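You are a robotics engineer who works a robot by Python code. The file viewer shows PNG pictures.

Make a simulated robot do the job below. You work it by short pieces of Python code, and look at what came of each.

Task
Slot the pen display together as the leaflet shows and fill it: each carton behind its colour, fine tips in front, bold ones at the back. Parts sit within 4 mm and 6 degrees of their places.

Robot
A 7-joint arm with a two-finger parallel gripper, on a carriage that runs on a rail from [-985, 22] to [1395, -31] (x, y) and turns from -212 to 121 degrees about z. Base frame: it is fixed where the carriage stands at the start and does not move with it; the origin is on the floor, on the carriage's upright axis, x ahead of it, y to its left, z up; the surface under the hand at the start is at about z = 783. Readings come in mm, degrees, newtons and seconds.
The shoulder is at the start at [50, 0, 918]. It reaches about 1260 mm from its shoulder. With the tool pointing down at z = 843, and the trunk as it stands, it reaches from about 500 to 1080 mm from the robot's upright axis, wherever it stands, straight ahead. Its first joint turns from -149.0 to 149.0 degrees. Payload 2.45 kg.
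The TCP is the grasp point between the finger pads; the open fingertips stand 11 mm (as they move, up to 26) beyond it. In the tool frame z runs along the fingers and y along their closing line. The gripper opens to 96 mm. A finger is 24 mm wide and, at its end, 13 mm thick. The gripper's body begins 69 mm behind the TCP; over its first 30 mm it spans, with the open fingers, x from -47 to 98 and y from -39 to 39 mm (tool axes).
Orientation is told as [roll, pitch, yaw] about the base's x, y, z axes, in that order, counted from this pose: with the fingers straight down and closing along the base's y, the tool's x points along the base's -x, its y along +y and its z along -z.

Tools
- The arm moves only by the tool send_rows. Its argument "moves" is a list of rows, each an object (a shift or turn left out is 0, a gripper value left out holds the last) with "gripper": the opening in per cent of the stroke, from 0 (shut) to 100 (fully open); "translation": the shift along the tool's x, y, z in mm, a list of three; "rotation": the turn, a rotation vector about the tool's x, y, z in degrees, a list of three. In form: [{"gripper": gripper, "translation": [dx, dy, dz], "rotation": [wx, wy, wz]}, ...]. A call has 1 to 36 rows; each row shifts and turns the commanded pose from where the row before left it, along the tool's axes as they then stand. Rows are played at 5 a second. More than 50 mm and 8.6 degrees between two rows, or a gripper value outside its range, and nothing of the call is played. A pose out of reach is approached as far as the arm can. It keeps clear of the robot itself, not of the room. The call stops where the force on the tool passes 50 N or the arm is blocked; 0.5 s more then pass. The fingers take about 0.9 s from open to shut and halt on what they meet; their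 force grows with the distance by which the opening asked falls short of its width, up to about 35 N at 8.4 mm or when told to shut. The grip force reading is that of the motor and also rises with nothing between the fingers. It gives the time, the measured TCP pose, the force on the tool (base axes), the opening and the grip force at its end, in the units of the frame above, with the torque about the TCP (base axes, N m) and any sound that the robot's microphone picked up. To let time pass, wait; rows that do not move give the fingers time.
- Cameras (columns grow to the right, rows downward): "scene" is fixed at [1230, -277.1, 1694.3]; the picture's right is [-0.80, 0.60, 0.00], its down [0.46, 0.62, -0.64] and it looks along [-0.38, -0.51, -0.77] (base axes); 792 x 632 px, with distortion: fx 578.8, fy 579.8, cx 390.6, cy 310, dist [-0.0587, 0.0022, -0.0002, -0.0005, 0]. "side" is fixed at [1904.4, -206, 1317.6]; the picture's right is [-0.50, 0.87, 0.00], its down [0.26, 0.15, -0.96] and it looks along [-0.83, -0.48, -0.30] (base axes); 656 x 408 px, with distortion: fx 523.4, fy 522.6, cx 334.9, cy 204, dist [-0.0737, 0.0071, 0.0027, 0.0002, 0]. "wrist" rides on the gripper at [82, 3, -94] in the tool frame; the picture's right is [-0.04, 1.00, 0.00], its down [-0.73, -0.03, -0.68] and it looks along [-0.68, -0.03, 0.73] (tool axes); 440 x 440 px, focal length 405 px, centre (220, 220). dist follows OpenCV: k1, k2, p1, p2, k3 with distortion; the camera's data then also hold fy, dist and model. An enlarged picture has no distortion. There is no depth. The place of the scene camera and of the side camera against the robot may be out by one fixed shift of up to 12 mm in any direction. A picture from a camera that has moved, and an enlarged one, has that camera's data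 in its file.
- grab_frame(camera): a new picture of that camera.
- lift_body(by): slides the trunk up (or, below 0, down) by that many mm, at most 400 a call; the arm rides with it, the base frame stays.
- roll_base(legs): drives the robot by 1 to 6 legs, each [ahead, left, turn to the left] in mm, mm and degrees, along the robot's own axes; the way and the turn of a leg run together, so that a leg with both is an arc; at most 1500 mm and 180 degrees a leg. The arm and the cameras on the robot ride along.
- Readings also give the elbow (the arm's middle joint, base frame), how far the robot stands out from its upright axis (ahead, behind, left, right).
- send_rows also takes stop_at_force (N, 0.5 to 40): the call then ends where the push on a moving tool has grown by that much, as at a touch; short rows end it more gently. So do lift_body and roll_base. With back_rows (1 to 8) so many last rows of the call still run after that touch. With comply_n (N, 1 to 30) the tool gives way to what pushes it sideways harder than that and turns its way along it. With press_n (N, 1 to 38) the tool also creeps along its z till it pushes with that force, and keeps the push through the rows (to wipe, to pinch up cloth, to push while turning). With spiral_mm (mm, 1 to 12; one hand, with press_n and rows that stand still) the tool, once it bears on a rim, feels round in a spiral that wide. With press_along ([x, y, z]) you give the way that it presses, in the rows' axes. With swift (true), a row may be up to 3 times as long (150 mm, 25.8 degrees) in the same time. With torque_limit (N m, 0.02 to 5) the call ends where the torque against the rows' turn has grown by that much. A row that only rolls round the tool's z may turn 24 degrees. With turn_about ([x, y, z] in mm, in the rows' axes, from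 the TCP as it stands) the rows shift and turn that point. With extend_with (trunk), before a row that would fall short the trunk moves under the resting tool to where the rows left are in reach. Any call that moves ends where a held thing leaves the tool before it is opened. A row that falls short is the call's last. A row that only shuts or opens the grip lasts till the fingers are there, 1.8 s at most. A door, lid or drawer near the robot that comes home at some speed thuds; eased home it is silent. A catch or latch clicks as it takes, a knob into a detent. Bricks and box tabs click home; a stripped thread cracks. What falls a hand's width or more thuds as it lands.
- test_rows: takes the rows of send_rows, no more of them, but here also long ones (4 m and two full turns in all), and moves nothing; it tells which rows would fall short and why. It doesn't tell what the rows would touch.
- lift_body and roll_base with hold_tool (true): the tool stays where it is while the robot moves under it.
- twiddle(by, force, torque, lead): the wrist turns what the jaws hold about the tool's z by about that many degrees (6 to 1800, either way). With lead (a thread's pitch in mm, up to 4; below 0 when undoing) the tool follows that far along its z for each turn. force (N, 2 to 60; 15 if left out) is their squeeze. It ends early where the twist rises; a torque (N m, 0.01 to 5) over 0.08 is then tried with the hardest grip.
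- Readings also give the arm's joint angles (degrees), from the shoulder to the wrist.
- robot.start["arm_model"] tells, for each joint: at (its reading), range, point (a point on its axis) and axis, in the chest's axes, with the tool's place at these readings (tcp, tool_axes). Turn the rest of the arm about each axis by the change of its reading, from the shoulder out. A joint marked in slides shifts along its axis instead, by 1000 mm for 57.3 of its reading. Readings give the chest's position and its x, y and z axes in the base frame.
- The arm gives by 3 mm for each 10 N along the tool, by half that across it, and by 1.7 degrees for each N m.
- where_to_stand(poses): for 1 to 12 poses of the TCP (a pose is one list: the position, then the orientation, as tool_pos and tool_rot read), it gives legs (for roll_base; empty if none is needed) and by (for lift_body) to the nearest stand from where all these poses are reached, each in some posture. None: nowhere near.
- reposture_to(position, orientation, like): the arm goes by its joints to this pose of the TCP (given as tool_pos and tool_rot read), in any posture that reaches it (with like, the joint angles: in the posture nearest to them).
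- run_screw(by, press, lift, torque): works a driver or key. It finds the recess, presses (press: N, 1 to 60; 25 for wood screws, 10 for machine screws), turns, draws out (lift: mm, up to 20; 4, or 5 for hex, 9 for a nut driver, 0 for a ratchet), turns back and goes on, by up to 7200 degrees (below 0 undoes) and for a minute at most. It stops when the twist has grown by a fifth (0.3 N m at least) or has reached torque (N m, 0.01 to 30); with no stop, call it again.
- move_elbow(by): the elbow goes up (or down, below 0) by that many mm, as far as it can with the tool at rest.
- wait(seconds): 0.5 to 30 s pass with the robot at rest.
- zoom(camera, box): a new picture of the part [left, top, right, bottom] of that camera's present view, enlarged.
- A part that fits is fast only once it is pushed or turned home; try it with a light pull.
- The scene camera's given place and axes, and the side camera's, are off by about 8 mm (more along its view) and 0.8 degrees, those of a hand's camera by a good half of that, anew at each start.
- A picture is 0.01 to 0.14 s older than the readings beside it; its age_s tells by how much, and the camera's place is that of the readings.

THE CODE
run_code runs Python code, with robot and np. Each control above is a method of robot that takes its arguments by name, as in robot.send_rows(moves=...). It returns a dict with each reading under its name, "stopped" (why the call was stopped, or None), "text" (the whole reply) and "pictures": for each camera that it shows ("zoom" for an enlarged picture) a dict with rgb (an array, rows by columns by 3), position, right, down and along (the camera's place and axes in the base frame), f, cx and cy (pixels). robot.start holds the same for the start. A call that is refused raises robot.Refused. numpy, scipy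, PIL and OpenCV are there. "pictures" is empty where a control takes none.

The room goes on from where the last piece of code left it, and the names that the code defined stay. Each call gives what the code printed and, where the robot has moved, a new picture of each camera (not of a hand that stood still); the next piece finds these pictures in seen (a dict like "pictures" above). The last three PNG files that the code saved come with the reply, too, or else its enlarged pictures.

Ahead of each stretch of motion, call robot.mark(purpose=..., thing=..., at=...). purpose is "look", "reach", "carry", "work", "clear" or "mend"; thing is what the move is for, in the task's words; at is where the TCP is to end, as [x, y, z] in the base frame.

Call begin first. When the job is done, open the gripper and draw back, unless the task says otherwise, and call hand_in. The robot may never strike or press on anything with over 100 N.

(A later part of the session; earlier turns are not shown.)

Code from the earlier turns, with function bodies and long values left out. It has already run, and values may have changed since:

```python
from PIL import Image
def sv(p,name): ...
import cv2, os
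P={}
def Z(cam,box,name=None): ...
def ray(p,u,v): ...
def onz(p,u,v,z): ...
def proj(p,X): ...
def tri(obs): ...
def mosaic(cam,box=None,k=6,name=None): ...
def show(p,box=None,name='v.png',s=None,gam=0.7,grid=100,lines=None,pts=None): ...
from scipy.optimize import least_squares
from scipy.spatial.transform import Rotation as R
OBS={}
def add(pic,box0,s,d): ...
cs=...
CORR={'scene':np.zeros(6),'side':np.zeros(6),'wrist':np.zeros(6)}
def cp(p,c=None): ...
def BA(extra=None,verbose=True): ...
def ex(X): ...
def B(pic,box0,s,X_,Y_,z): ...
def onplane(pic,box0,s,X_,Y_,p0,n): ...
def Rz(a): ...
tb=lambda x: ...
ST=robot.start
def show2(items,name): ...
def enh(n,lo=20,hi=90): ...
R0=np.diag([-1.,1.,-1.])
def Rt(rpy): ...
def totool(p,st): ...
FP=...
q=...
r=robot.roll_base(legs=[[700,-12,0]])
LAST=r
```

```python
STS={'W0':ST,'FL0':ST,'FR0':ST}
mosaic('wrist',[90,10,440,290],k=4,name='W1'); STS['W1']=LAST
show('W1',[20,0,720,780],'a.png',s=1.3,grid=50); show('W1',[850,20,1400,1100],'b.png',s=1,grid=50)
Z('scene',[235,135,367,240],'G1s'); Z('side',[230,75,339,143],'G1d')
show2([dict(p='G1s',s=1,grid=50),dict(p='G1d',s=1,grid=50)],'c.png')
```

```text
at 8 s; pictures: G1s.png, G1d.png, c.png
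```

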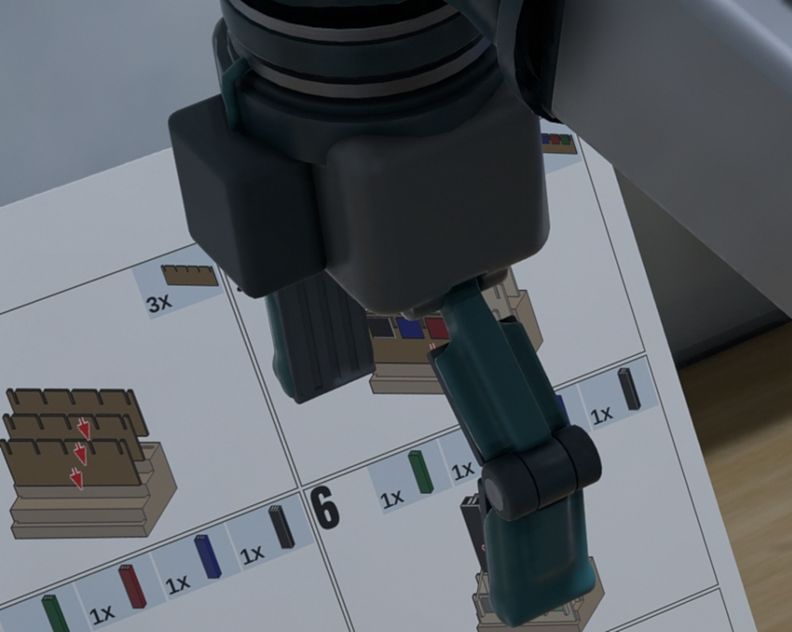

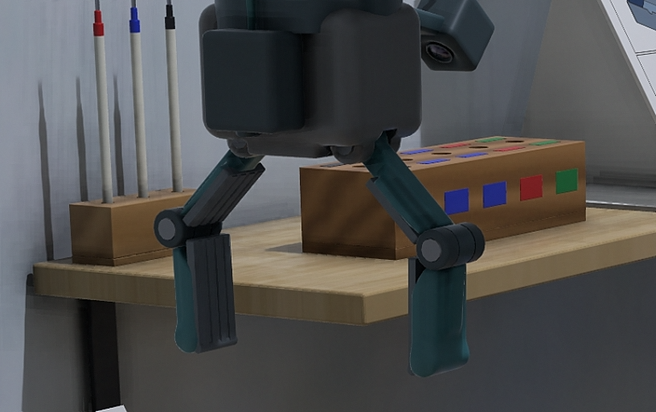

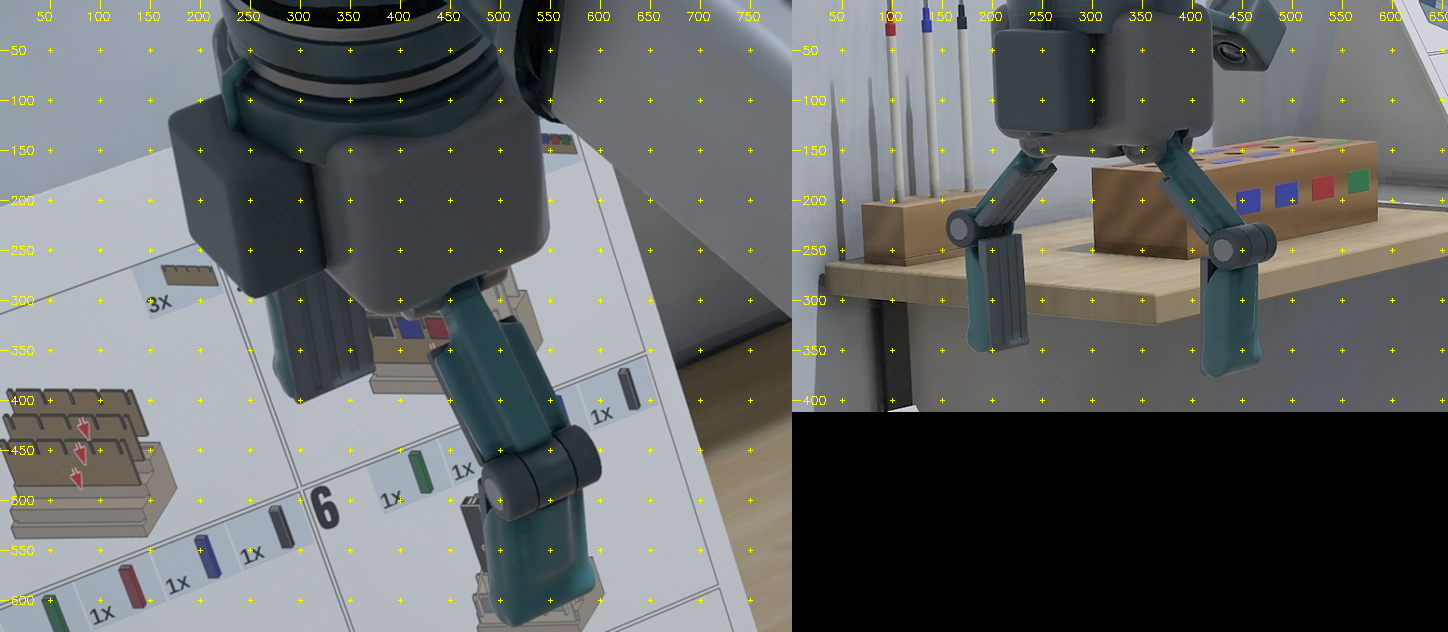

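View /workdir/runs/start0/a.png

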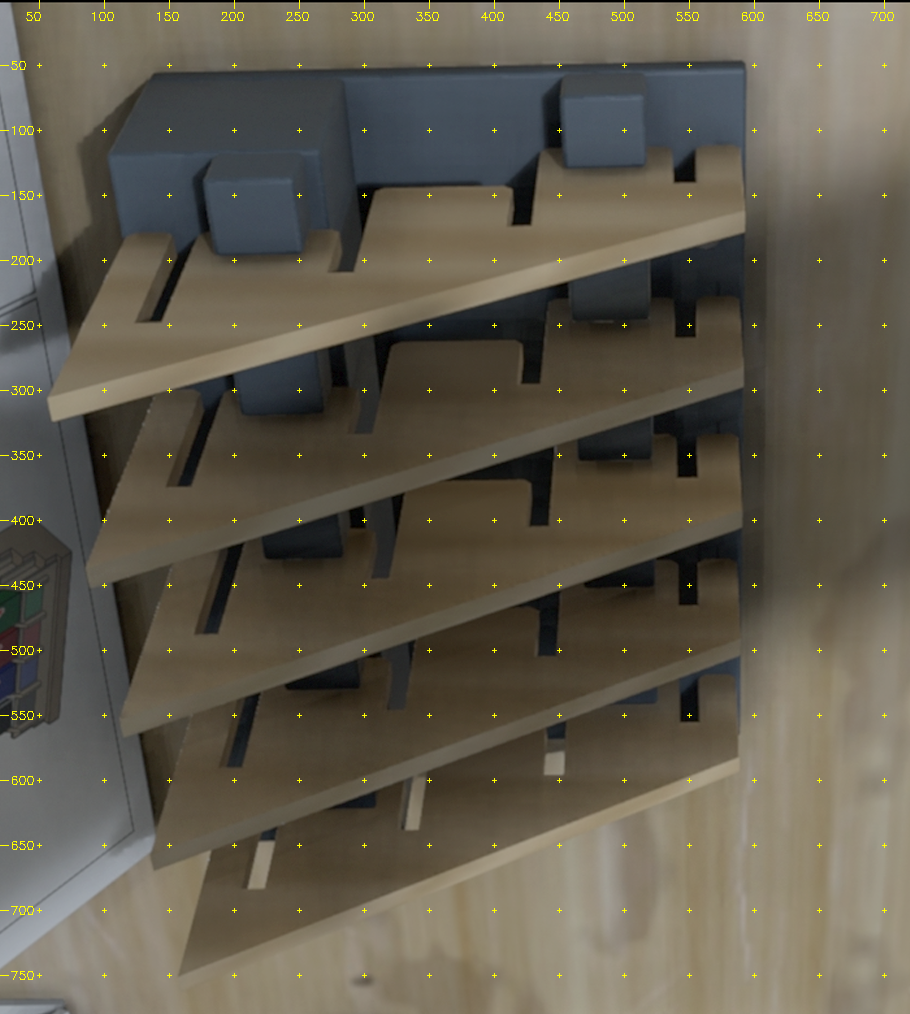

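View /workdir/runs/start0/b.png

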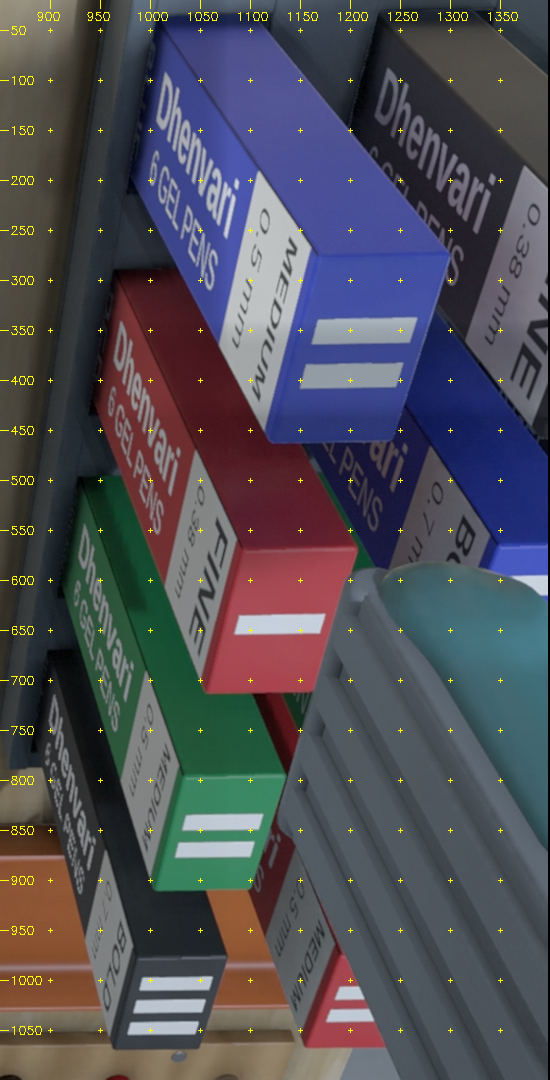

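```python
add('W1',(850,20),1,dict(B2=(358,353),R1=(280,624),G2=(219,836),K3=(169,1006)))
add('W1',(20,0),1.3,dict(d4_top=(50,409),d3_top=(89,576),d2_top=(123,727),d1_top=(154,861),d0_top=(180,970),d4_fr=(744,222),d1_fr=(738,647),d0_fr=(737,764),rk3=(745,72)))
STS.update(g0=ST,g1=ST,G1s=LAST,G1d=LAST)
PIN=[('g0',-1,(176,331)),('g0',1,(458,474)),('G1s',1,(492,493)),('G1d',-1,(166,229)),('G1d',1,(431,250)),('g1',-1,(204,309)),('g1',1,(337,314))]
ribx=np.array([9.9,7.05,4.25,1.4,-1.4,-4.25,-7.05,-9.9])
PE={}  # per-picture pose error of the hand
def cp(p,c=None,e=None):
    n=p if isinstance(p,str) else None
    if n: p=P[n]
    if c is None: c=CORR[p['cam']]
    if e is None: e=PE.get(n,np.zeros(6))
    c=c+e
    A=np.stack([p['right'],p['down'],p['along']],1); U,_,Vt=np.linalg.svd(A); A=U@Vt
    B_=A@R.from_rotvec(np.radians(c[3:])).as_matrix()
    q=dict(p); q.update(position=np.array(p['position'])+A@c[:3],right=B_[:,0],down=B_[:,1],along=B_[:,2]); return q
G=np.array([47.9,5.,-36.5,1.,-13.,57.,-46.])
def BA(extra=None,verbose=True):
    global G
    names=[k for k in OBS if len(OBS[k])>=2]
    pics=sorted(set(n for k in names for n in OBS[k])); wp=[n for n in pics if P[n]['cam']=='wrist']
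    X0=np.array([tri([(cp(n),*uv) for n,uv in OBS[k].items()])[0] for k in names])
    cams=['scene','side','wrist']; sig={'scene':[8,8,12,.6,.6,.6],'side':[8,8,12,.6,.6,.6],'wrist':[3,3,4,.35,.35,.35]}
    n0=18+7+6*len(wp)
    def f(x):
        C={c:x[6*i:6*i+6] for i,c in enumerate(cams)}; g=x[18:25]; E=dict(zip(wp,x[25:n0].reshape(-1,6))); X=dict(zip(names,x[n0:].reshape(-1,3)))
        Q={n:cp(n,C[P[n]['cam']],E.get(n,np.zeros(6))) for n in pics}
        r=[C[c]/sig[c] for c in cams]+[E[n]/np.array([.4,.4,.4,.06,.06,.06])/(3 if n=='W0' else 1) for n in wp]
        for k in names:
            for n,uv in OBS[k].items(): r.append((proj(Q[n],X[k])[0]-uv)/1.5)
        r.append([(g[0]-47.9)/.4,(g[3]-1)/.05])
        for n,sg in [('FL0',-1),('FR0',1)]:
            q=totool(cp(n,C['wrist']),ST)
            for j,(b0,pts) in enumerate(FP[n]):
                uv=np.array(b0)+np.array(pts)/2; m=len(pts)
                r.append((proj(q,np.c_[ribx[8-m:]*g[3],np.full(m,sg*g[0]),np.full(m,g[1+j])])-uv).ravel()/4)
        for n,sg,uv in PIN:
            st=STS[n]; r.append((proj(cp(n,C[P[n]['cam']]),np.array(st['tool_pos'])+Rt(st['tool_rot'])@[g[4],sg*g[5],g[6]])[0]-uv)/(5 if st is ST else 2.5))
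        if extra: r.append(np.array(extra(X)))
        return np.concatenate(r)
    s=least_squares(f,np.concatenate([CORR[c] for c in cams]+[G]+[PE.get(n,np.zeros(6)) for n in wp]+[X0.ravel()]),loss='soft_l1')
    for i,c in enumerate(cams): CORR[c]=s.x[6*i:6*i+6]
    G=s.x[18:25]; PE.update(zip(wp,s.x[25:n0].reshape(-1,6)))
    X=dict(zip(names,s.x[n0:].reshape(-1,3)))
    print({c:np.round(v,2).tolist() for c,v in CORR.items()},G,PE)
    if verbose:
        for k in names: print(k,X[k],{n:round(float(np.linalg.norm(proj(cp(n),X[k])[0]-uv)),1) for n,uv in OBS[k].items()})
    return X
def ex(X):
    zc=np.array([X[k][2] for k in cs]); zd=np.array([X['d%d_top'%i][2] for i in range(5)])
    return list((zc-zc.mean())/0.3)+list((zd-zd.mean())/.5)+[(X['b_bb_p'][2]-783)/4,(X['b_bb_m'][2]-X['b_bb_p'][2])/.4,(X['b_tb_p'][2]-X['b_tb_m'][2])/.3,(X['b_t3_p'][2]-X['b_t3_m'][2])/.3,(X['b_t3_p'][2]-X['b_tb_p'][2])/.3,(X['screw1'][2]-X['screw2'][2])/.5]+list((X['b_tb_p']-X['b_bb_p'])[:2]/.4)+list((X['b_tb_m']-X['b_bb_m'])[:2]/.4)
X=BA(ex)
```

```text
{'scene': [-3.6, -1.41, -15.46, 0.58, -0.03, -0.49], 'side': [3.94, 0.32, -1.7, 0.06, -0.12, 0.12], 'wrist': [-0.88, 1.93, 4.4, 0.87, -0.31, 0.27]} [ 48.03   5.87 -35.23   0.96 -13.54  60.67 -37.54] {'W0': array([ 0.34,  0.18,  0.15, -0.66,  0.06,  0.08]), 'W1': array([ 0.02, -0.03, -0.02, -0.1 , -0.  , -0.01])}
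b_tb_p [ 904.08 -675.46  861.14] {'S0': 0.7, 'W0': 0.6, 'D0': 1.0}
b_tb_m [ 695.67 -706.18  861.11] {'S0': 2.2, 'W0': 0.2, 'D0': 0.8}
b_bb_p [ 904.03 -675.48  782.16] {'S0': 0.4, 'D0': 0.3}
b_bb_m [ 695.29 -706.2   782.17] {'S0': 2.1, 'W0': 0.5, 'D0': 0.6}
b_t3_p [ 909.66 -714.14  861.24] {'S0': 0.7, 'W0': 0.8}
b_t3_m [ 701.01 -744.54  861.3 ] {'S0': 0.4, 'W0': 0.3}
b_t2_p [ 914.11 -744.02  841.33] {'S0': 0.7, 'W0': 0.8}
b_t2_m [ 705.21 -774.38  841.62] {'S0': 0.6, 'W0': 0.2, 'D0': 1.4}
b_t1_p [ 918.31 -774.06  821.42] {'S0': 0.1, 'W0': 0.1}
b_t0_p [ 920.43 -787.19  800.97] {'S0': 0.6, 'W0': 0.7}
f_n0 [ 903.42 -813.24  816.01] {'S0': 0.1, 'W0': 0.2}
f_n1 [ 859.21 -814.53  816.23] {'S0': 0.5, 'W0': 0.4}
f_n2 [ 815.06 -815.64  816.53] {'S0': 0.8, 'W0': 0.8}
f_n3 [ 770.68 -817.01  816.33] {'S0': 0.2, 'W0': 0.2}
f_n4 [ 726.57 -818.2   816.77] {'S0': 0.1, 'W0': 0.1}
f_bp [ 913.08 -858.82  783.4 ] {'S0': 0.8, 'W0': 0.9}
screw1 [ 802.81 -896.47  788.01] {'S0': 0.3, 'W0': 0.5}
rk1 [ 714.26 -864.86  787.56] {'S0': 0.5, 'W0': 0.4}
K3 [1187.12 -779.31  935.42] {'S0': 0.6, 'D0': 1.9, 'W1': 1.5}
G2 [1125.51 -777.8   935.99] {'S0': 1.8, 'D0': 1.7, 'W1': 0.6}
R1 [1064.18 -776.19  936.01] {'S0': 1.0, 'D0': 0.3, 'W1': 0.6}
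B2 [1002.62 -774.67  936.21] {'S0': 1.4, 'D0': 1.0, 'W1': 0.9}
R2 [1188.21 -727.51  936.05] {'S0': 0.2, 'D0': 0.6}
G1 [1126.69 -726.2   935.93] {'S0': 0.2, 'D0': 0.6}
B3 [1065.19 -724.65  936.01] {'S0': 0.2, 'D0': 0.3}
K1 [1003.65 -723.18  935.98] {'S0': 0.1, 'D0': 0.1}
B1 [1189.64 -675.74  935.95] {'S0': 0.7, 'D0': 1.1}
R3 [1128.62 -673.5   936.04] {'S0': 0.3, 'D0': 0.7}
K2 [1066.15 -673.22  936.01] {'S0': 0.3, 'D0': 0.4}
G3 [1004.72 -671.77  936.03] {'S0': 0.2, 'D0': 0.5}
screw2 [1106.31 -895.2   787.85] {'S0': 0.6, 'D0': 0.7}
d0_top [ 1118.79 -1001.76   894.85] {'S0': 1.4, 'D0': 1.1, 'W1': 8.5}
d1_top [ 1089.23 -1000.98   895.31] {'S0': 0.6, 'D0': 0.6, 'W0': 0.9, 'W1': 0.7}
d2_top [ 1059.47 -1000.3    895.3 ] {'S0': 0.9, 'D0': 0.3, 'W0': 0.4, 'W1': 1.0}
d3_top [1029.52 -999.65  895.42] {'S0': 1.1, 'D0': 0.6, 'W0': 0.2, 'W1': 1.1}
d4_top [ 999.73 -999.17  895.51] {'S0': 1.5, 'D0': 1.0, 'W0': 0.2, 'W1': 1.9}
d0_fr [1120.96 -889.45  821.39] {'S0': 1.3, 'D0': 0.7, 'W0': 0.3, 'W1': 0.9}
d1_fr [1091.33 -888.68  821.64] {'S0': 0.3, 'D0': 0.8, 'W0': 0.4, 'W1': 1.0}
d4_fr [1001.91 -886.2   821.91] {'S0': 0.7, 'W0': 0.8, 'W1': 0.9}
rk3 [ 986.77 -884.61  785.33] {'S0': 1.3, 'W0': 1.9, 'W1': 1.2}
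p0_e [ 897.66 -915.02  864.09] {'S0': 2.1, 'W0': 2.1}
p1_e [ 896.78 -946.85  864.46] {'S0': 1.5, 'W0': 1.4}
p2_e [ 896.14 -978.62  864.21] {'S0': 1.9, 'W0': 1.6}
p0_m [ 707.6  -909.91  865.46] {'S0': 1.5, 'W0': 1.1}
p1_m [ 706.28 -941.86  865.96] {'S0': 0.4, 'W0': 0.3}
p2_m [ 705.8  -973.5   865.73] {'S0': 1.2, 'W0': 0.8}
at 8 s; pictures: none, as the robot has not moved
```

```python
from scipy.spatial.transform import Slerp
from scipy.ndimage import gaussian_filter1d
GRIP=100.
def pose_of(st): return np.array(st['tool_pos'],float),Rt(st['tool_rot'])
def rows_from(poses,p0,M0):
    rows=[];p,M=p0,M0
    for q,N,g in poses:
        rows.append({'gripper':float(np.clip(g,0,100)),'translation':(M.T@(q-p)).round(3).tolist(),'rotation':np.degrees(R.from_matrix(M.T@N).as_rotvec()).round(3).tolist()}); p,M=q,N
    return rows
def plan(wps,p0,e0,g0,v=40,w=8,blend=12,ease=True):
    # wps: (pos, rpy (unwrapped), grip)
    K=[np.r_[p0,e0,g0]]
    for q,e,g in wps:
        K.append(np.r_[q,K[-1][3:6] if e is None else ([0,0,e] if np.isscalar(e) else e),K[-1][6] if g is None else g])
    K=np.array(K,float); d=np.diff(K,axis=0)
    c=np.maximum(np.maximum(np.linalg.norm(d[:,:3],axis=1)/v,np.linalg.norm(d[:,3:6],axis=1)/w),1e-3)
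    s=np.r_[0,np.cumsum(c)]; N=2000; t=np.linspace(0,s[-1],N)
    Y=np.stack([np.interp(t,s,K[:,j]) for j in range(7)],1)
    if blend and len(K)>2:
        sg=min(blend/v/(s[-1]/N),N/8); m=int(4*sg)+1
        Ye=np.r_[2*Y[0]-Y[m:0:-1],Y,2*Y[-1]-Y[-2:-m-2:-1]]; Y=gaussian_filter1d(Ye,sg,axis=0)[m:-m]
    if ease and s[-1]>1.5:
        n=int(np.ceil(s[-1]+1.4)); sp=np.ones(n); sp[0]=.5; sp[-1]=.3; sp[-2]=min(sp[-2],.8)
    else: n=int(np.ceil(s[-1]-1e-6)); sp=np.ones(n)
    u=np.cumsum(sp)/sp.sum()*s[-1]
    Zs=np.stack([np.interp(u,t,Y[:,j]) for j in range(7)],1); Zs[-1]=K[-1]
    return [(z[:3],Rt(z[3:6]),z[6]) for z in Zs],K[-1]
CMD=None
def yaw_now():
    j=LAST['joint angles']; a=-(j[0]+j[6]); y=LAST['tool_rot'][2]; return y+360*round((a-y)/360)
def brief(r):
    print({k:r[k] for k in ['clock','tool_pos','tool_rot','force','wrist_torque','finger_gap','finger_force','joint angles','stopped']})
    ex_=[l for l in r['text'].split('\n') if l.split(':')[0] not in r and not l.startswith('at ')]
    if ex_: print(ex_)
def go(wps,v=40,w=8,blend=12,ease=True,hold=0,frm='cmd',dry=False,**kw):
    global LAST,CMD,GRIP
    if frm=='meas' or CMD is None: p0=np.array(LAST['tool_pos'],float); e0=np.r_[LAST['tool_rot'][:2],yaw_now()]
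    else: p0,e0=CMD[:3],CMD[3:6]
    poses,K=plan(wps,p0,e0,GRIP,v,w,blend,ease); poses+= [poses[-1]]*hold
    rows=rows_from(poses,p0,Rt(e0))
    if dry:
        print(len(rows),robot.test_rows(moves=rows[:36])['text']); return poses
    assert len(rows)<=36,len(rows)
    r=robot.send_rows(moves=rows,**kw); LAST=r; GRIP=K[6]; CMD=K[:6].copy() if not r['stopped'] else None
    brief(r); print('err',np.array(r['tool_pos'])-K[:3]); return r
robot.mark(purpose='reach',thing='first plain panel',at=[803,-912,866])
go([([803,-912.3,935],1.5,21),([803,-912.3,915],1.5,21)]);
```

```text
{'clock': 9.9, 'tool_pos': [804.5, -912.9, 916.0], 'tool_rot': [0.2, 0.1, 1.4], 'force': [-0.9, 0.4, -0.6], 'wrist_torque': [-0.01, 0.03, -0.01], 'finger_gap': 20.8, 'finger_force': 0.0, 'joint angles': [86.8, 91.1, 13.1, 12.0, -0.2, -91.3, -88.0], 'stopped': None}
err [ 1.5 -0.6  1. ]
at 10 s; pictures: scene, wrist, side
```

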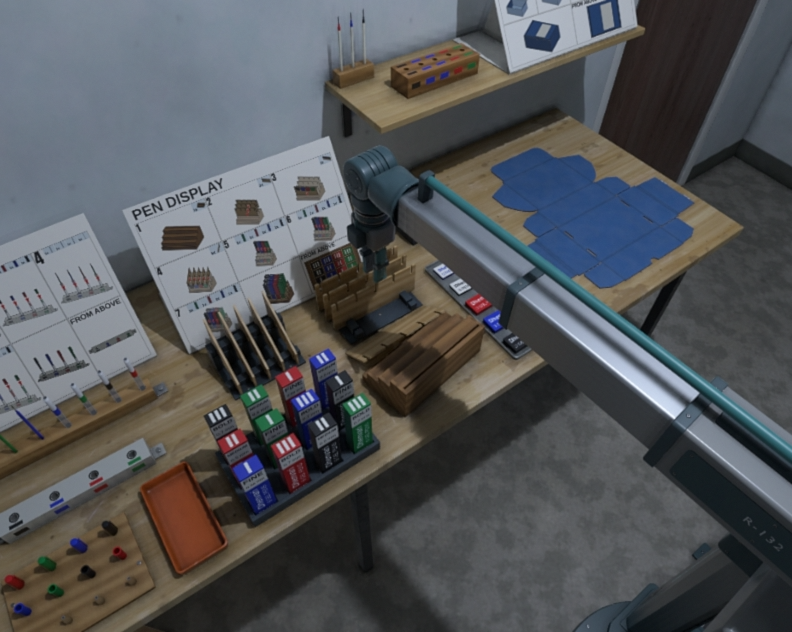

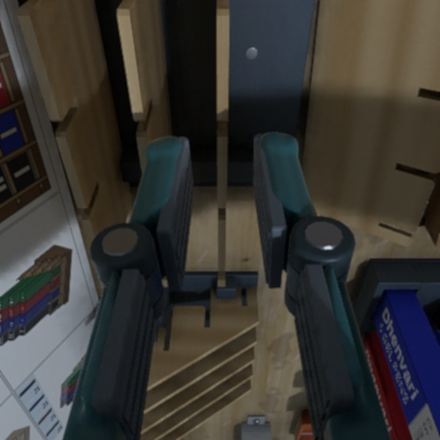

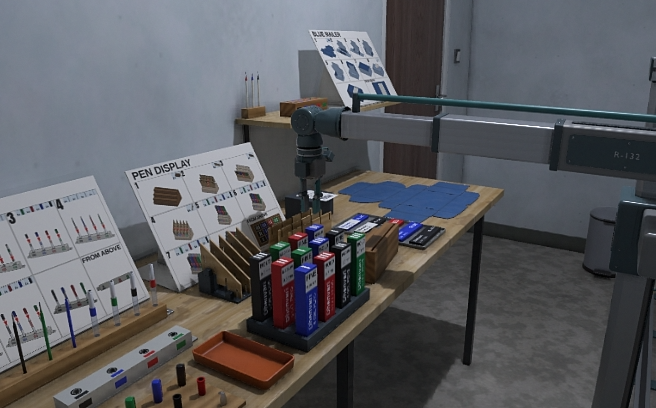

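```python
def snap(cam,box=None,k=6,name=None):
    p=mosaic(cam,box,k,name); STS[name]=LAST; return p
def clr():
    for f in os.listdir('.'):
        if f.endswith('.png') and f[0] in 'gG': os.remove(f)
snap('wrist',None,3,'W2'); snap('scene',[310,215,442,320],6,'S2'); snap('side',[260,160,369,228],6,'D2')
show('W2',[0,0,1320,720],'a.png',s=1,grid=50,pts=[X[k] for k in X]); show('W2',[300,600,1320,1320],'b.png',s=1.2,grid=50,pts=[X[k] for k in X])
show2([dict(p='S2',s=1,grid=50),dict(p='D2',s=1,grid=50)],'c.png')
```

```text
at 10 s; pictures: a.png, b.png, c.png
```

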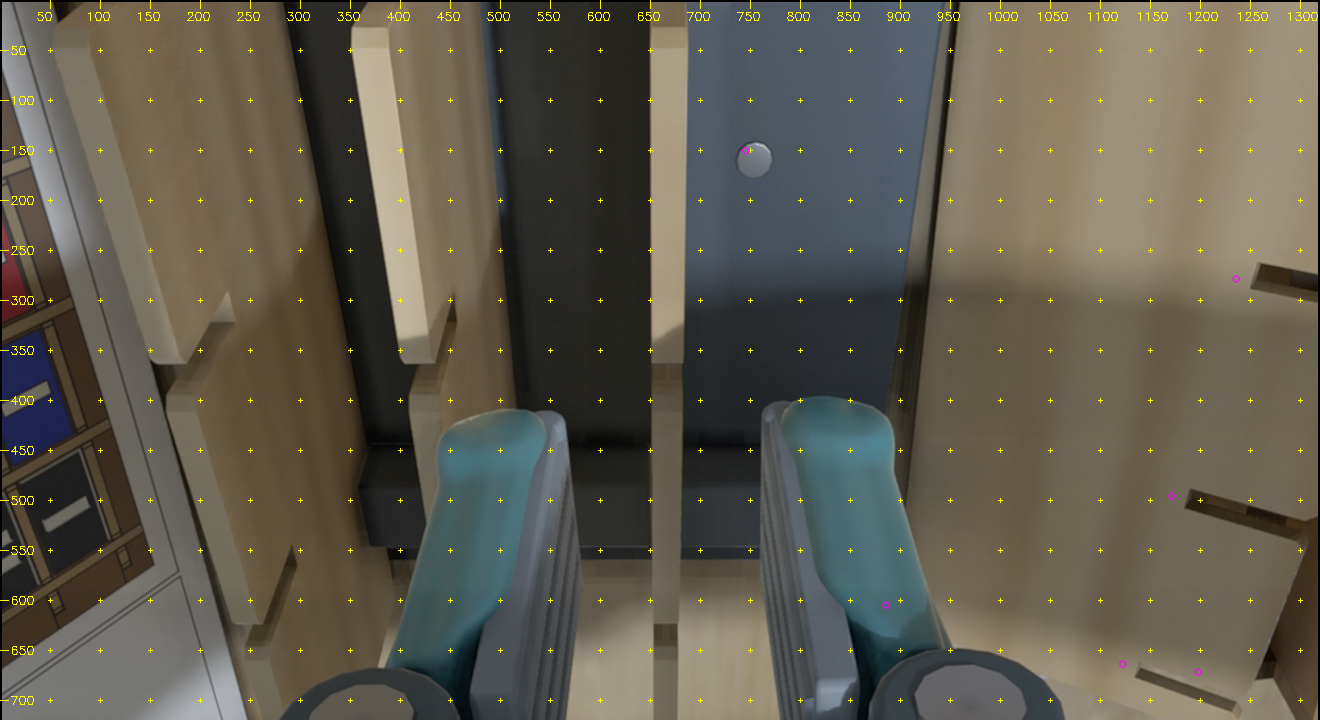

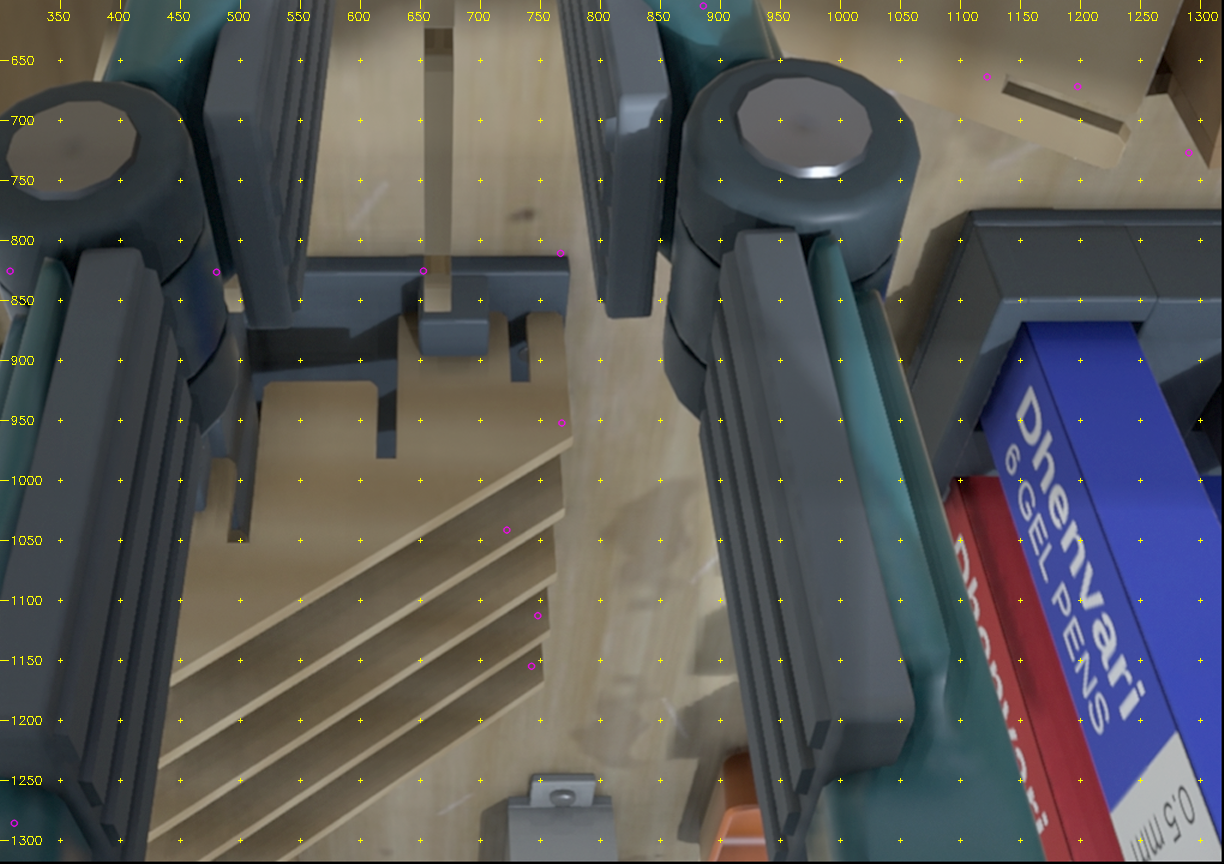

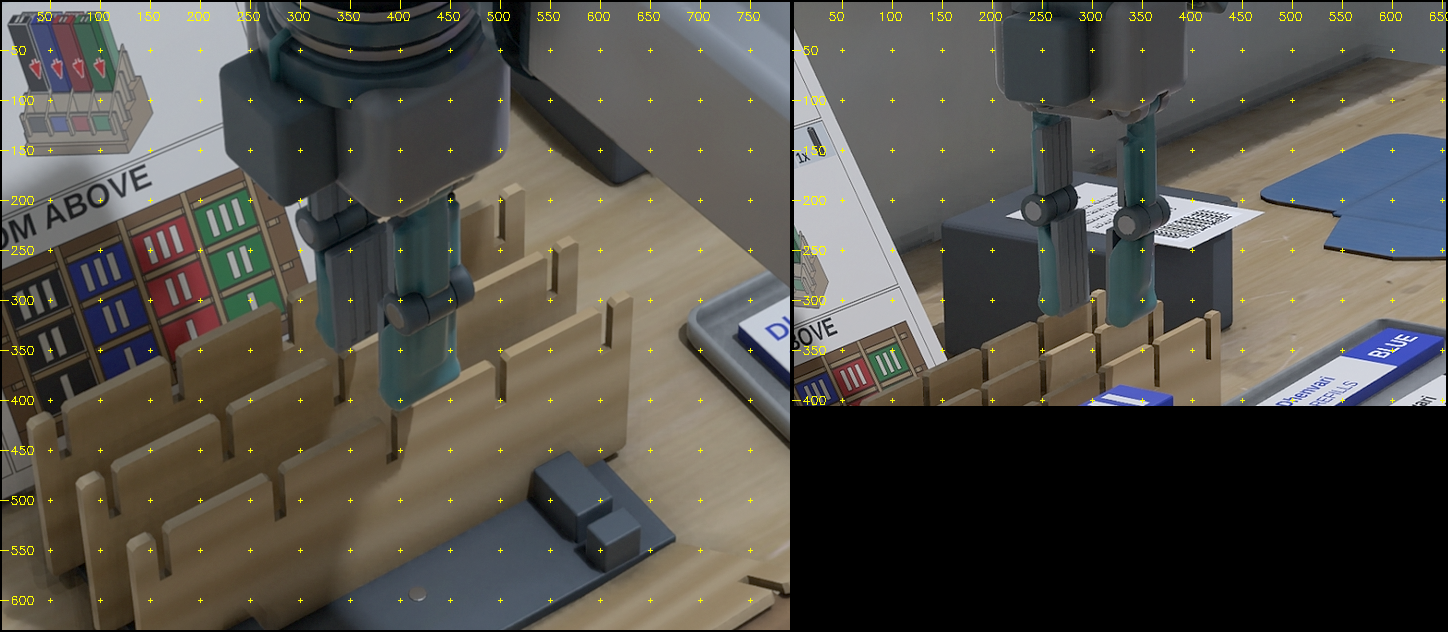

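```python
add('W2',(0,0),1,dict(screw1=(754,159),f_n2=(1251,288),f_n1=(1185,507),f_n0=(1135,676)))
add('W2',(300,600),1.2,dict(d4_fr=(573,441),d1_fr=(549,634),d0_fr=(543,682),rk3=(569,273)))
# notch bottom corners of the panels (+y face, -x side)
add('S0',(800,80),1.5,dict(p0_n2=(567,443),p1_n2=(488,358),p2_n2=(411,274)))
PIN=[('G1s',-1,1,(492,493)),('G1d',-1,-1,(166,229)),('G1d',-1,1,(431,250)),('FL0',0,0,None),
     ('W2',1,-1,(360.8,724.2)),('W2',1,1,(970,705.8)),('S2',-1,1,(395,317)),('S2',-1,-1,(308,236)),('D2',-1,-1,(241,211)),('D2',-1,1,(335,224))]
PIN=[p for p in PIN if p[3]]
G=np.array([47.9,5.,-36.5,1.,13.,12.6,-38.,-24.])
def BA(extra=None,verbose=True):
    global G
    names=[k for k in OBS if len(OBS[k])>=2]
    pics=sorted(set(n for k in names for n in OBS[k])); wp=[n for n in pics if P[n]['cam']=='wrist']
    X0=np.array([tri([(cp(n),*uv) for n,uv in OBS[k].items()])[0] for k in names])
    cams=['scene','side','wrist']; sig={'scene':[8,8,12,.6,.6,.6],'side':[8,8,12,.6,.6,.6],'wrist':[3,3,4,.4,.4,.4]}
    ng=18+len(G); n0=ng+6*len(wp)
    def f(x):
        C={c:x[6*i:6*i+6] for i,c in enumerate(cams)}; g=x[18:ng]; E=dict(zip(wp,x[ng:n0].reshape(-1,6))); X=dict(zip(names,x[n0:].reshape(-1,3)))
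        Q={n:cp(n,C[P[n]['cam']],E.get(n,np.zeros(6))) for n in pics}
        r=[C[c]/sig[c] for c in cams]+[E[n]/(np.array([5,5,5,.3,.3,.3]) if n=='W0' else np.array([.4,.4,.4,.1,.1,.1])) for n in wp]
        for k in names:
            for n,uv in OBS[k].items(): r.append((proj(Q[n],X[k])[0]-uv)/1.5)
        r.append([(g[0]-47.9)/.4,(g[3]-1)/.05])
        for n,sg in [('FL0',-1),('FR0',1)]:
            q=totool(cp(n,C['wrist']),ST)
            for j,(b0,pts) in enumerate(FP[n]):
                uv=np.array(b0)+np.array(pts)/2; m=len(pts)
                r.append((proj(q,np.c_[ribx[8-m:]*g[3],np.full(m,sg*g[0]),np.full(m,g[1+j])])-uv).ravel()/8)
        for n,sx,sg,uv in PIN:
            st=STS[n]; gap=st['finger_gap']; r.append((proj(cp(n,C[P[n]['cam']],np.zeros(6)),np.array(st['tool_pos'])+Rt(st['tool_rot'])@[sx*g[4],sg*(gap/2+g[5]),g[6] if gap>90 else g[7]])[0]-uv)/2.)
        if extra: r.append(np.array(extra(X)))
        return np.concatenate(r)
    s=least_squares(f,np.concatenate([CORR[c] for c in cams]+[G]+[PE.get(n,np.zeros(6)) for n in wp]+[X0.ravel()]),loss='soft_l1',f_scale=2)
    for i,c in enumerate(cams): CORR[c]=s.x[6*i:6*i+6]
    G=s.x[18:ng]; PE.update(zip(wp,s.x[ng:n0].reshape(-1,6)))
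    X=dict(zip(names,s.x[n0:].reshape(-1,3)))
    print({c:np.round(v,2).tolist() for c,v in CORR.items()},G,PE,s.cost)
    g=G
    print([ (n,(proj(cp(n,None,np.zeros(6)),np.array(STS[n]['tool_pos'])+Rt(STS[n]['tool_rot'])@[sx*g[4],sg*(STS[n]['finger_gap']/2+g[5]),g[6] if STS[n]['finger_gap']>90 else g[7]])[0]-uv).round(1).tolist()) for n,sx,sg,uv in PIN])
    if verbose:
        for k in names: print(k,X[k],{n:round(float(np.linalg.norm(proj(cp(n),X[k])[0]-uv)),1) for n,uv in OBS[k].items()})
    return X
del OBS['d0_top']['W1']
X=BA(ex)
for n in ['W0','W1','W2']:
    q=totool(P[n],STS[n]); print(q['position'],q['along'].round(4).tolist(),q['right'].round(4).tolist())
```

```text
{'scene': [-0.55, -2.16, -12.17, 0.6, -0.31, -0.37], 'side': [4.76, -1.03, 2.02, 0.05, -0.24, 0.34], 'wrist': [-0.69, -0.08, 4.45, 0.2, -0.39, 0.2]} [ 48.36   6.84 -34.35   0.96  13.4   12.76 -38.56 -24.37] {'W0': array([ 0.88,  5.1 ,  3.86, -0.1 , -0.03,  0.03]), 'W1': array([-0.09, -0.13,  0.06,  0.  , -0.04, -0.09]), 'W2': array([-0.04,  0.15, -0.27, -0.14,  0.01, -0.01])} 44.86042168049708
[('G1s', [1.4, 0.6]), ('G1d', [1.6, -0.4]), ('G1d', [1.5, -0.6]), ('W2', [0.6, 0.6]), ('W2', [0.1, -1.0]), ('S2', [-1.6, -0.7]), ('S2', [-2.6, -3.4]), ('D2', [0.6, 0.5]), ('D2', [-1.3, 1.0])]
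b_tb_p [ 905.49 -677.52  862.61] {'S0': 0.9, 'W0': 0.1, 'D0': 0.5}
b_tb_m [ 698.31 -708.08  862.48] {'S0': 2.1, 'W0': 0.2, 'D0': 0.3}
b_bb_p [ 905.51 -677.64  783.85] {'S0': 0.5, 'D0': 0.3}
b_bb_m [ 698.05 -708.27  783.85] {'S0': 2.0, 'W0': 0.5, 'D0': 0.9}
b_t3_p [ 911.03 -716.    862.78] {'S0': 0.7, 'W0': 0.9}
b_t3_m [ 703.56 -746.22  862.81] {'S0': 0.3, 'W0': 0.2}
b_t2_p [ 915.57 -745.78  843.23] {'S0': 0.5, 'W0': 0.5}
b_t2_m [ 707.85 -775.95  843.24] {'S0': 0.7, 'W0': 0.2, 'D0': 1.5}
b_t1_p [ 919.87 -775.75  823.5 ] {'S0': 0.1, 'W0': 0.1}
b_t0_p [ 922.07 -788.89  803.17] {'S0': 0.5, 'W0': 0.5}
f_n0 [ 905.14 -814.92  818.09] {'S0': 0.5, 'W0': 0.5, 'W2': 0.4}
f_n1 [ 861.23 -816.15  818.3 ] {'S0': 0.9, 'W0': 0.3, 'W2': 0.4}
f_n2 [ 817.4  -817.22  818.56] {'S0': 1.3, 'W0': 0.4, 'W2': 0.3}
f_n3 [ 773.09 -818.5   818.3 ] {'S0': 0.2, 'W0': 0.1}
f_n4 [ 729.23 -819.68  818.66] {'S0': 0.3, 'W0': 0.2}
f_bp [ 914.91 -860.27  785.86] {'S0': 0.9, 'W0': 0.9}
screw1 [ 805.02 -897.37  790.58] {'S0': 0.9, 'W0': 1.1, 'W2': 1.0}
rk1 [ 717.13 -866.23  789.66] {'S0': 0.7, 'W0': 0.6}
K3 [1187.17 -780.52  937.36] {'S0': 0.4, 'D0': 1.7, 'W1': 1.0}
G2 [1125.67 -779.07  937.66] {'S0': 1.4, 'D0': 2.2, 'W1': 0.5}
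R1 [1064.38 -777.63  937.55] {'S0': 0.5, 'D0': 0.3, 'W1': 0.2}
B2 [1002.93 -776.29  937.62] {'S0': 0.4, 'D0': 0.8, 'W1': 0.5}
R2 [1188.   -729.06  937.66] {'S0': 0.4, 'D0': 1.0}
G1 [1126.73 -727.73  937.5 ] {'S0': 0.2, 'D0': 0.4}
B3 [1065.5  -726.15  937.56] {'S0': 0.2, 'D0': 0.2}
K1 [1004.26 -724.66  937.52] {'S0': 0.1, 'D0': 0.3}
B1 [1189.39 -677.39  937.51] {'S0': 0.7, 'D0': 1.1}
R3 [1128.61 -675.14  937.57] {'S0': 0.3, 'D0': 0.6}
K2 [1066.43 -674.84  937.52] {'S0': 0.3, 'D0': 0.5}
G3 [1005.32 -673.38  937.53] {'S0': 0.1, 'D0': 0.2}
screw2 [1107.2  -896.56  790.55] {'S0': 0.3, 'D0': 0.3}
d0_top [ 1119.94 -1001.87   898.11] {'S0': 0.4, 'D0': 0.6}
d1_top [ 1089.93 -1001.46   898.05] {'S0': 1.1, 'D0': 0.5, 'W0': 0.7, 'W1': 1.0}
d2_top [ 1060.24 -1000.75   897.99] {'S0': 0.3, 'D0': 0.1, 'W0': 0.3, 'W1': 0.2}
d3_top [ 1030.35 -1000.06   898.06] {'S0': 0.7, 'D0': 0.3, 'W0': 0.3, 'W1': 0.2}
d4_top [1000.66 -999.54  898.14] {'S0': 0.6, 'D0': 0.4, 'W0': 0.1, 'W1': 0.7}
d0_fr [1121.82 -890.65  824.01] {'S0': 1.5, 'D0': 0.6, 'W0': 0.5, 'W1': 0.9, 'W2': 1.9}
d1_fr [1092.31 -889.87  824.35] {'S0': 0.1, 'D0': 0.5, 'W0': 0.2, 'W1': 0.3, 'W2': 0.3}
d4_fr [1003.26 -887.42  824.38] {'S0': 0.6, 'W0': 0.8, 'W1': 0.4, 'W2': 0.6}
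rk3 [ 988.51 -886.05  788.35] {'S0': 1.9, 'W0': 1.1, 'W1': 1.1, 'W2': 1.7}
p0_e [ 899.33 -915.88  866.45] {'S0': 2.2, 'W0': 2.1}
p1_e [ 898.51 -947.59  866.88] {'S0': 1.6, 'W0': 1.5}
p2_e [ 897.89 -979.23  866.74] {'S0': 2.0, 'W0': 1.8}
p0_m [ 710.31 -910.76  867.36] {'S0': 1.3, 'W0': 1.0}
p1_m [ 709.03 -942.58  867.95] {'S0': 0.2, 'W0': 0.1}
p2_m [ 708.6  -974.07  867.79] {'S0': 1.0, 'W0': 0.7}
[ 82.7    4.08 -92.61] [-0.679, -0.0274, 0.7335] [-0.0392, 0.9992, 0.001]
[ 82.02   3.3  -93.26] [-0.6786, -0.0261, 0.7339] [-0.0408, 0.9992, -0.0023]
[ 81.7    3.82 -93.04] [-0.677, -0.0271, 0.7354] [-0.041, 0.9992, -0.0011]
at 10 s; pictures: none, as the robot has not moved
```

```python
for nm,qs in dict(p0=[(651,50),(687,50),(652,345),(683,345),(654,620),(678,620),(653.5,856),(676,856)],p1=[(353,50),(389,50),(398,350),(431,350)],p2=[(55,50),(91,50),(147,350),(180,350),(231,620),(261,620)]).items():
    print(nm,[B('W2',(0,0),1,*q,867.5)[:2].round(1).tolist() for q in qs])
print(B('W2',(0,0),1,667,362,865.8),B('W2',(0,0),1,669,27,865.8))
print(tri([(cp('W2'),234,322),(cp('S0'),*OBS['p2_n2']['S0'])]))
```

```text
p0 [[765.1, -913.8], [765.2, -910.0], [799.3, -914.6], [799.4, -910.8], [844.6, -915.6], [844.7, -912.0], [900.9, -917.2], [901.1, -913.1]]
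p1 [[764.3, -945.4], [764.4, -941.6], [799.2, -946.5], [799.3, -942.4]]
p2 [[763.5, -976.9], [763.6, -973.1], [798.5, -977.9], [798.6, -973.8], [843.0, -979.1], [843.1, -974.6]]
[ 802.65 -912.82  865.8 ] [ 763.32 -911.84  865.8 ]
(array([ 805.77, -974.54,  845.94]), [0.1, 0.1])
at 10 s; pictures: none, as the robot has not moved
```

```python
go([([805,-912.9,900],-1.4,18),([805,-912.9,868.5],-1.4,14)],v=25,frm='meas')
go([([805,-912.9,868.5],-1.4,0)],hold=2);
```

```text
{'clock': 11.1, 'tool_pos': [804.4, -911.6, 867.1], 'tool_rot': [-0.1, -0.1, -1.3], 'force': [0.1, 0.7, 0.3], 'wrist_torque': [0.02, -0.04, 0.0], 'finger_gap': 13.5, 'finger_force': 0.1, 'joint angles': [86.8, 88.0, 13.1, 12.0, 0.1, -88.0, -85.4], 'stopped': None}
err [-0.6  1.3 -1.4]
{'clock': 12.2, 'tool_pos': [804.4, -911.6, 867.0], 'tool_rot': [-0.1, -0.1, -1.3], 'force': [-0.3, 0.0, -0.5], 'wrist_torque': [0.0, 0.0, 0.0], 'finger_gap': 3.9, 'finger_force': 33.2, 'joint angles': [86.8, 88.0, 13.1, 12.0, 0.1, -88.0, -85.4], 'stopped': None}
err [-0.6  1.3 -1.5]
at 12 s; pictures: scene, wrist, side
```

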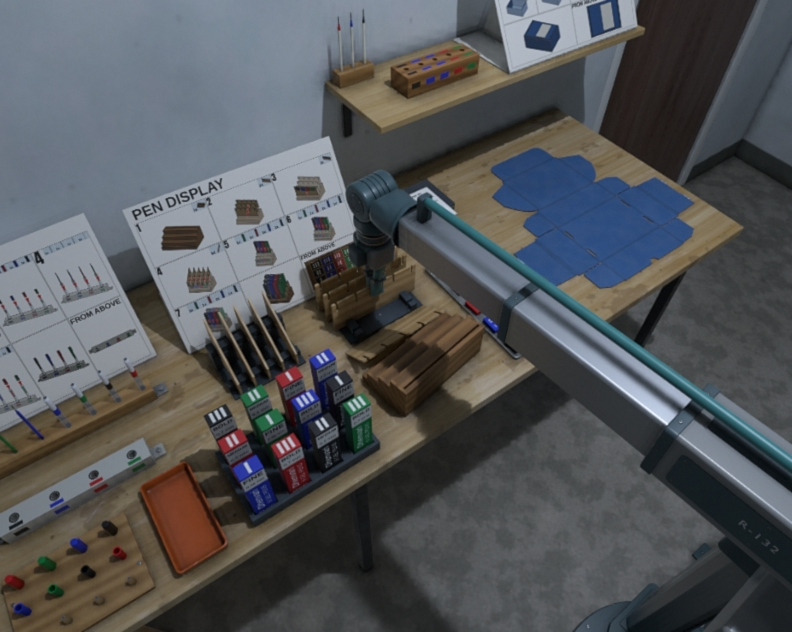

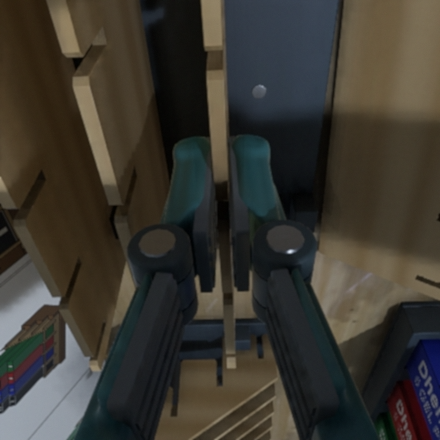

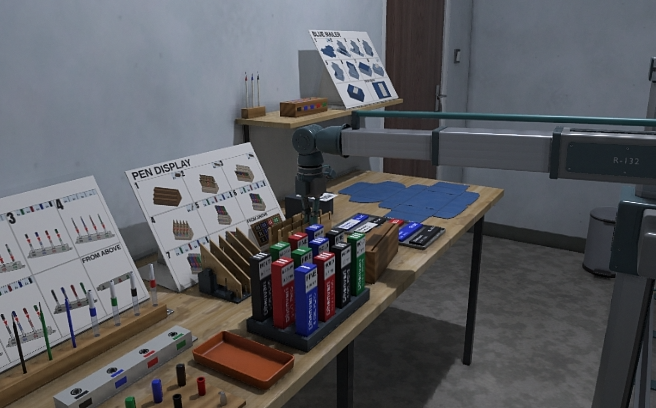

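```python
snap('wrist',None,3,'W3')
q=totool(P['W3'],LAST); print(q['position'],q['along'].round(4).tolist(),q['right'].round(4).tolist())
show('W3',[0,0,1320,720],'a.png',s=1,grid=50,pts=[X[k] for k in X]); show('W3',[300,600,1320,1320],'b.png',s=1.2,grid=50,pts=[X[k] for k in X])
snap('scene',[310,225,442,330],6,'S3'); snap('side',[260,170,369,238],6,'D3')
show2([dict(p='S3',s=1,grid=50),dict(p='D3',s=1,grid=50)],'c.png')
```

```text
[ 83.22   2.54 -93.95] [-0.6791, -0.028, 0.7335] [-0.0408, 0.9992, 0.0002]
at 12 s; pictures: a.png, b.png, c.png
```

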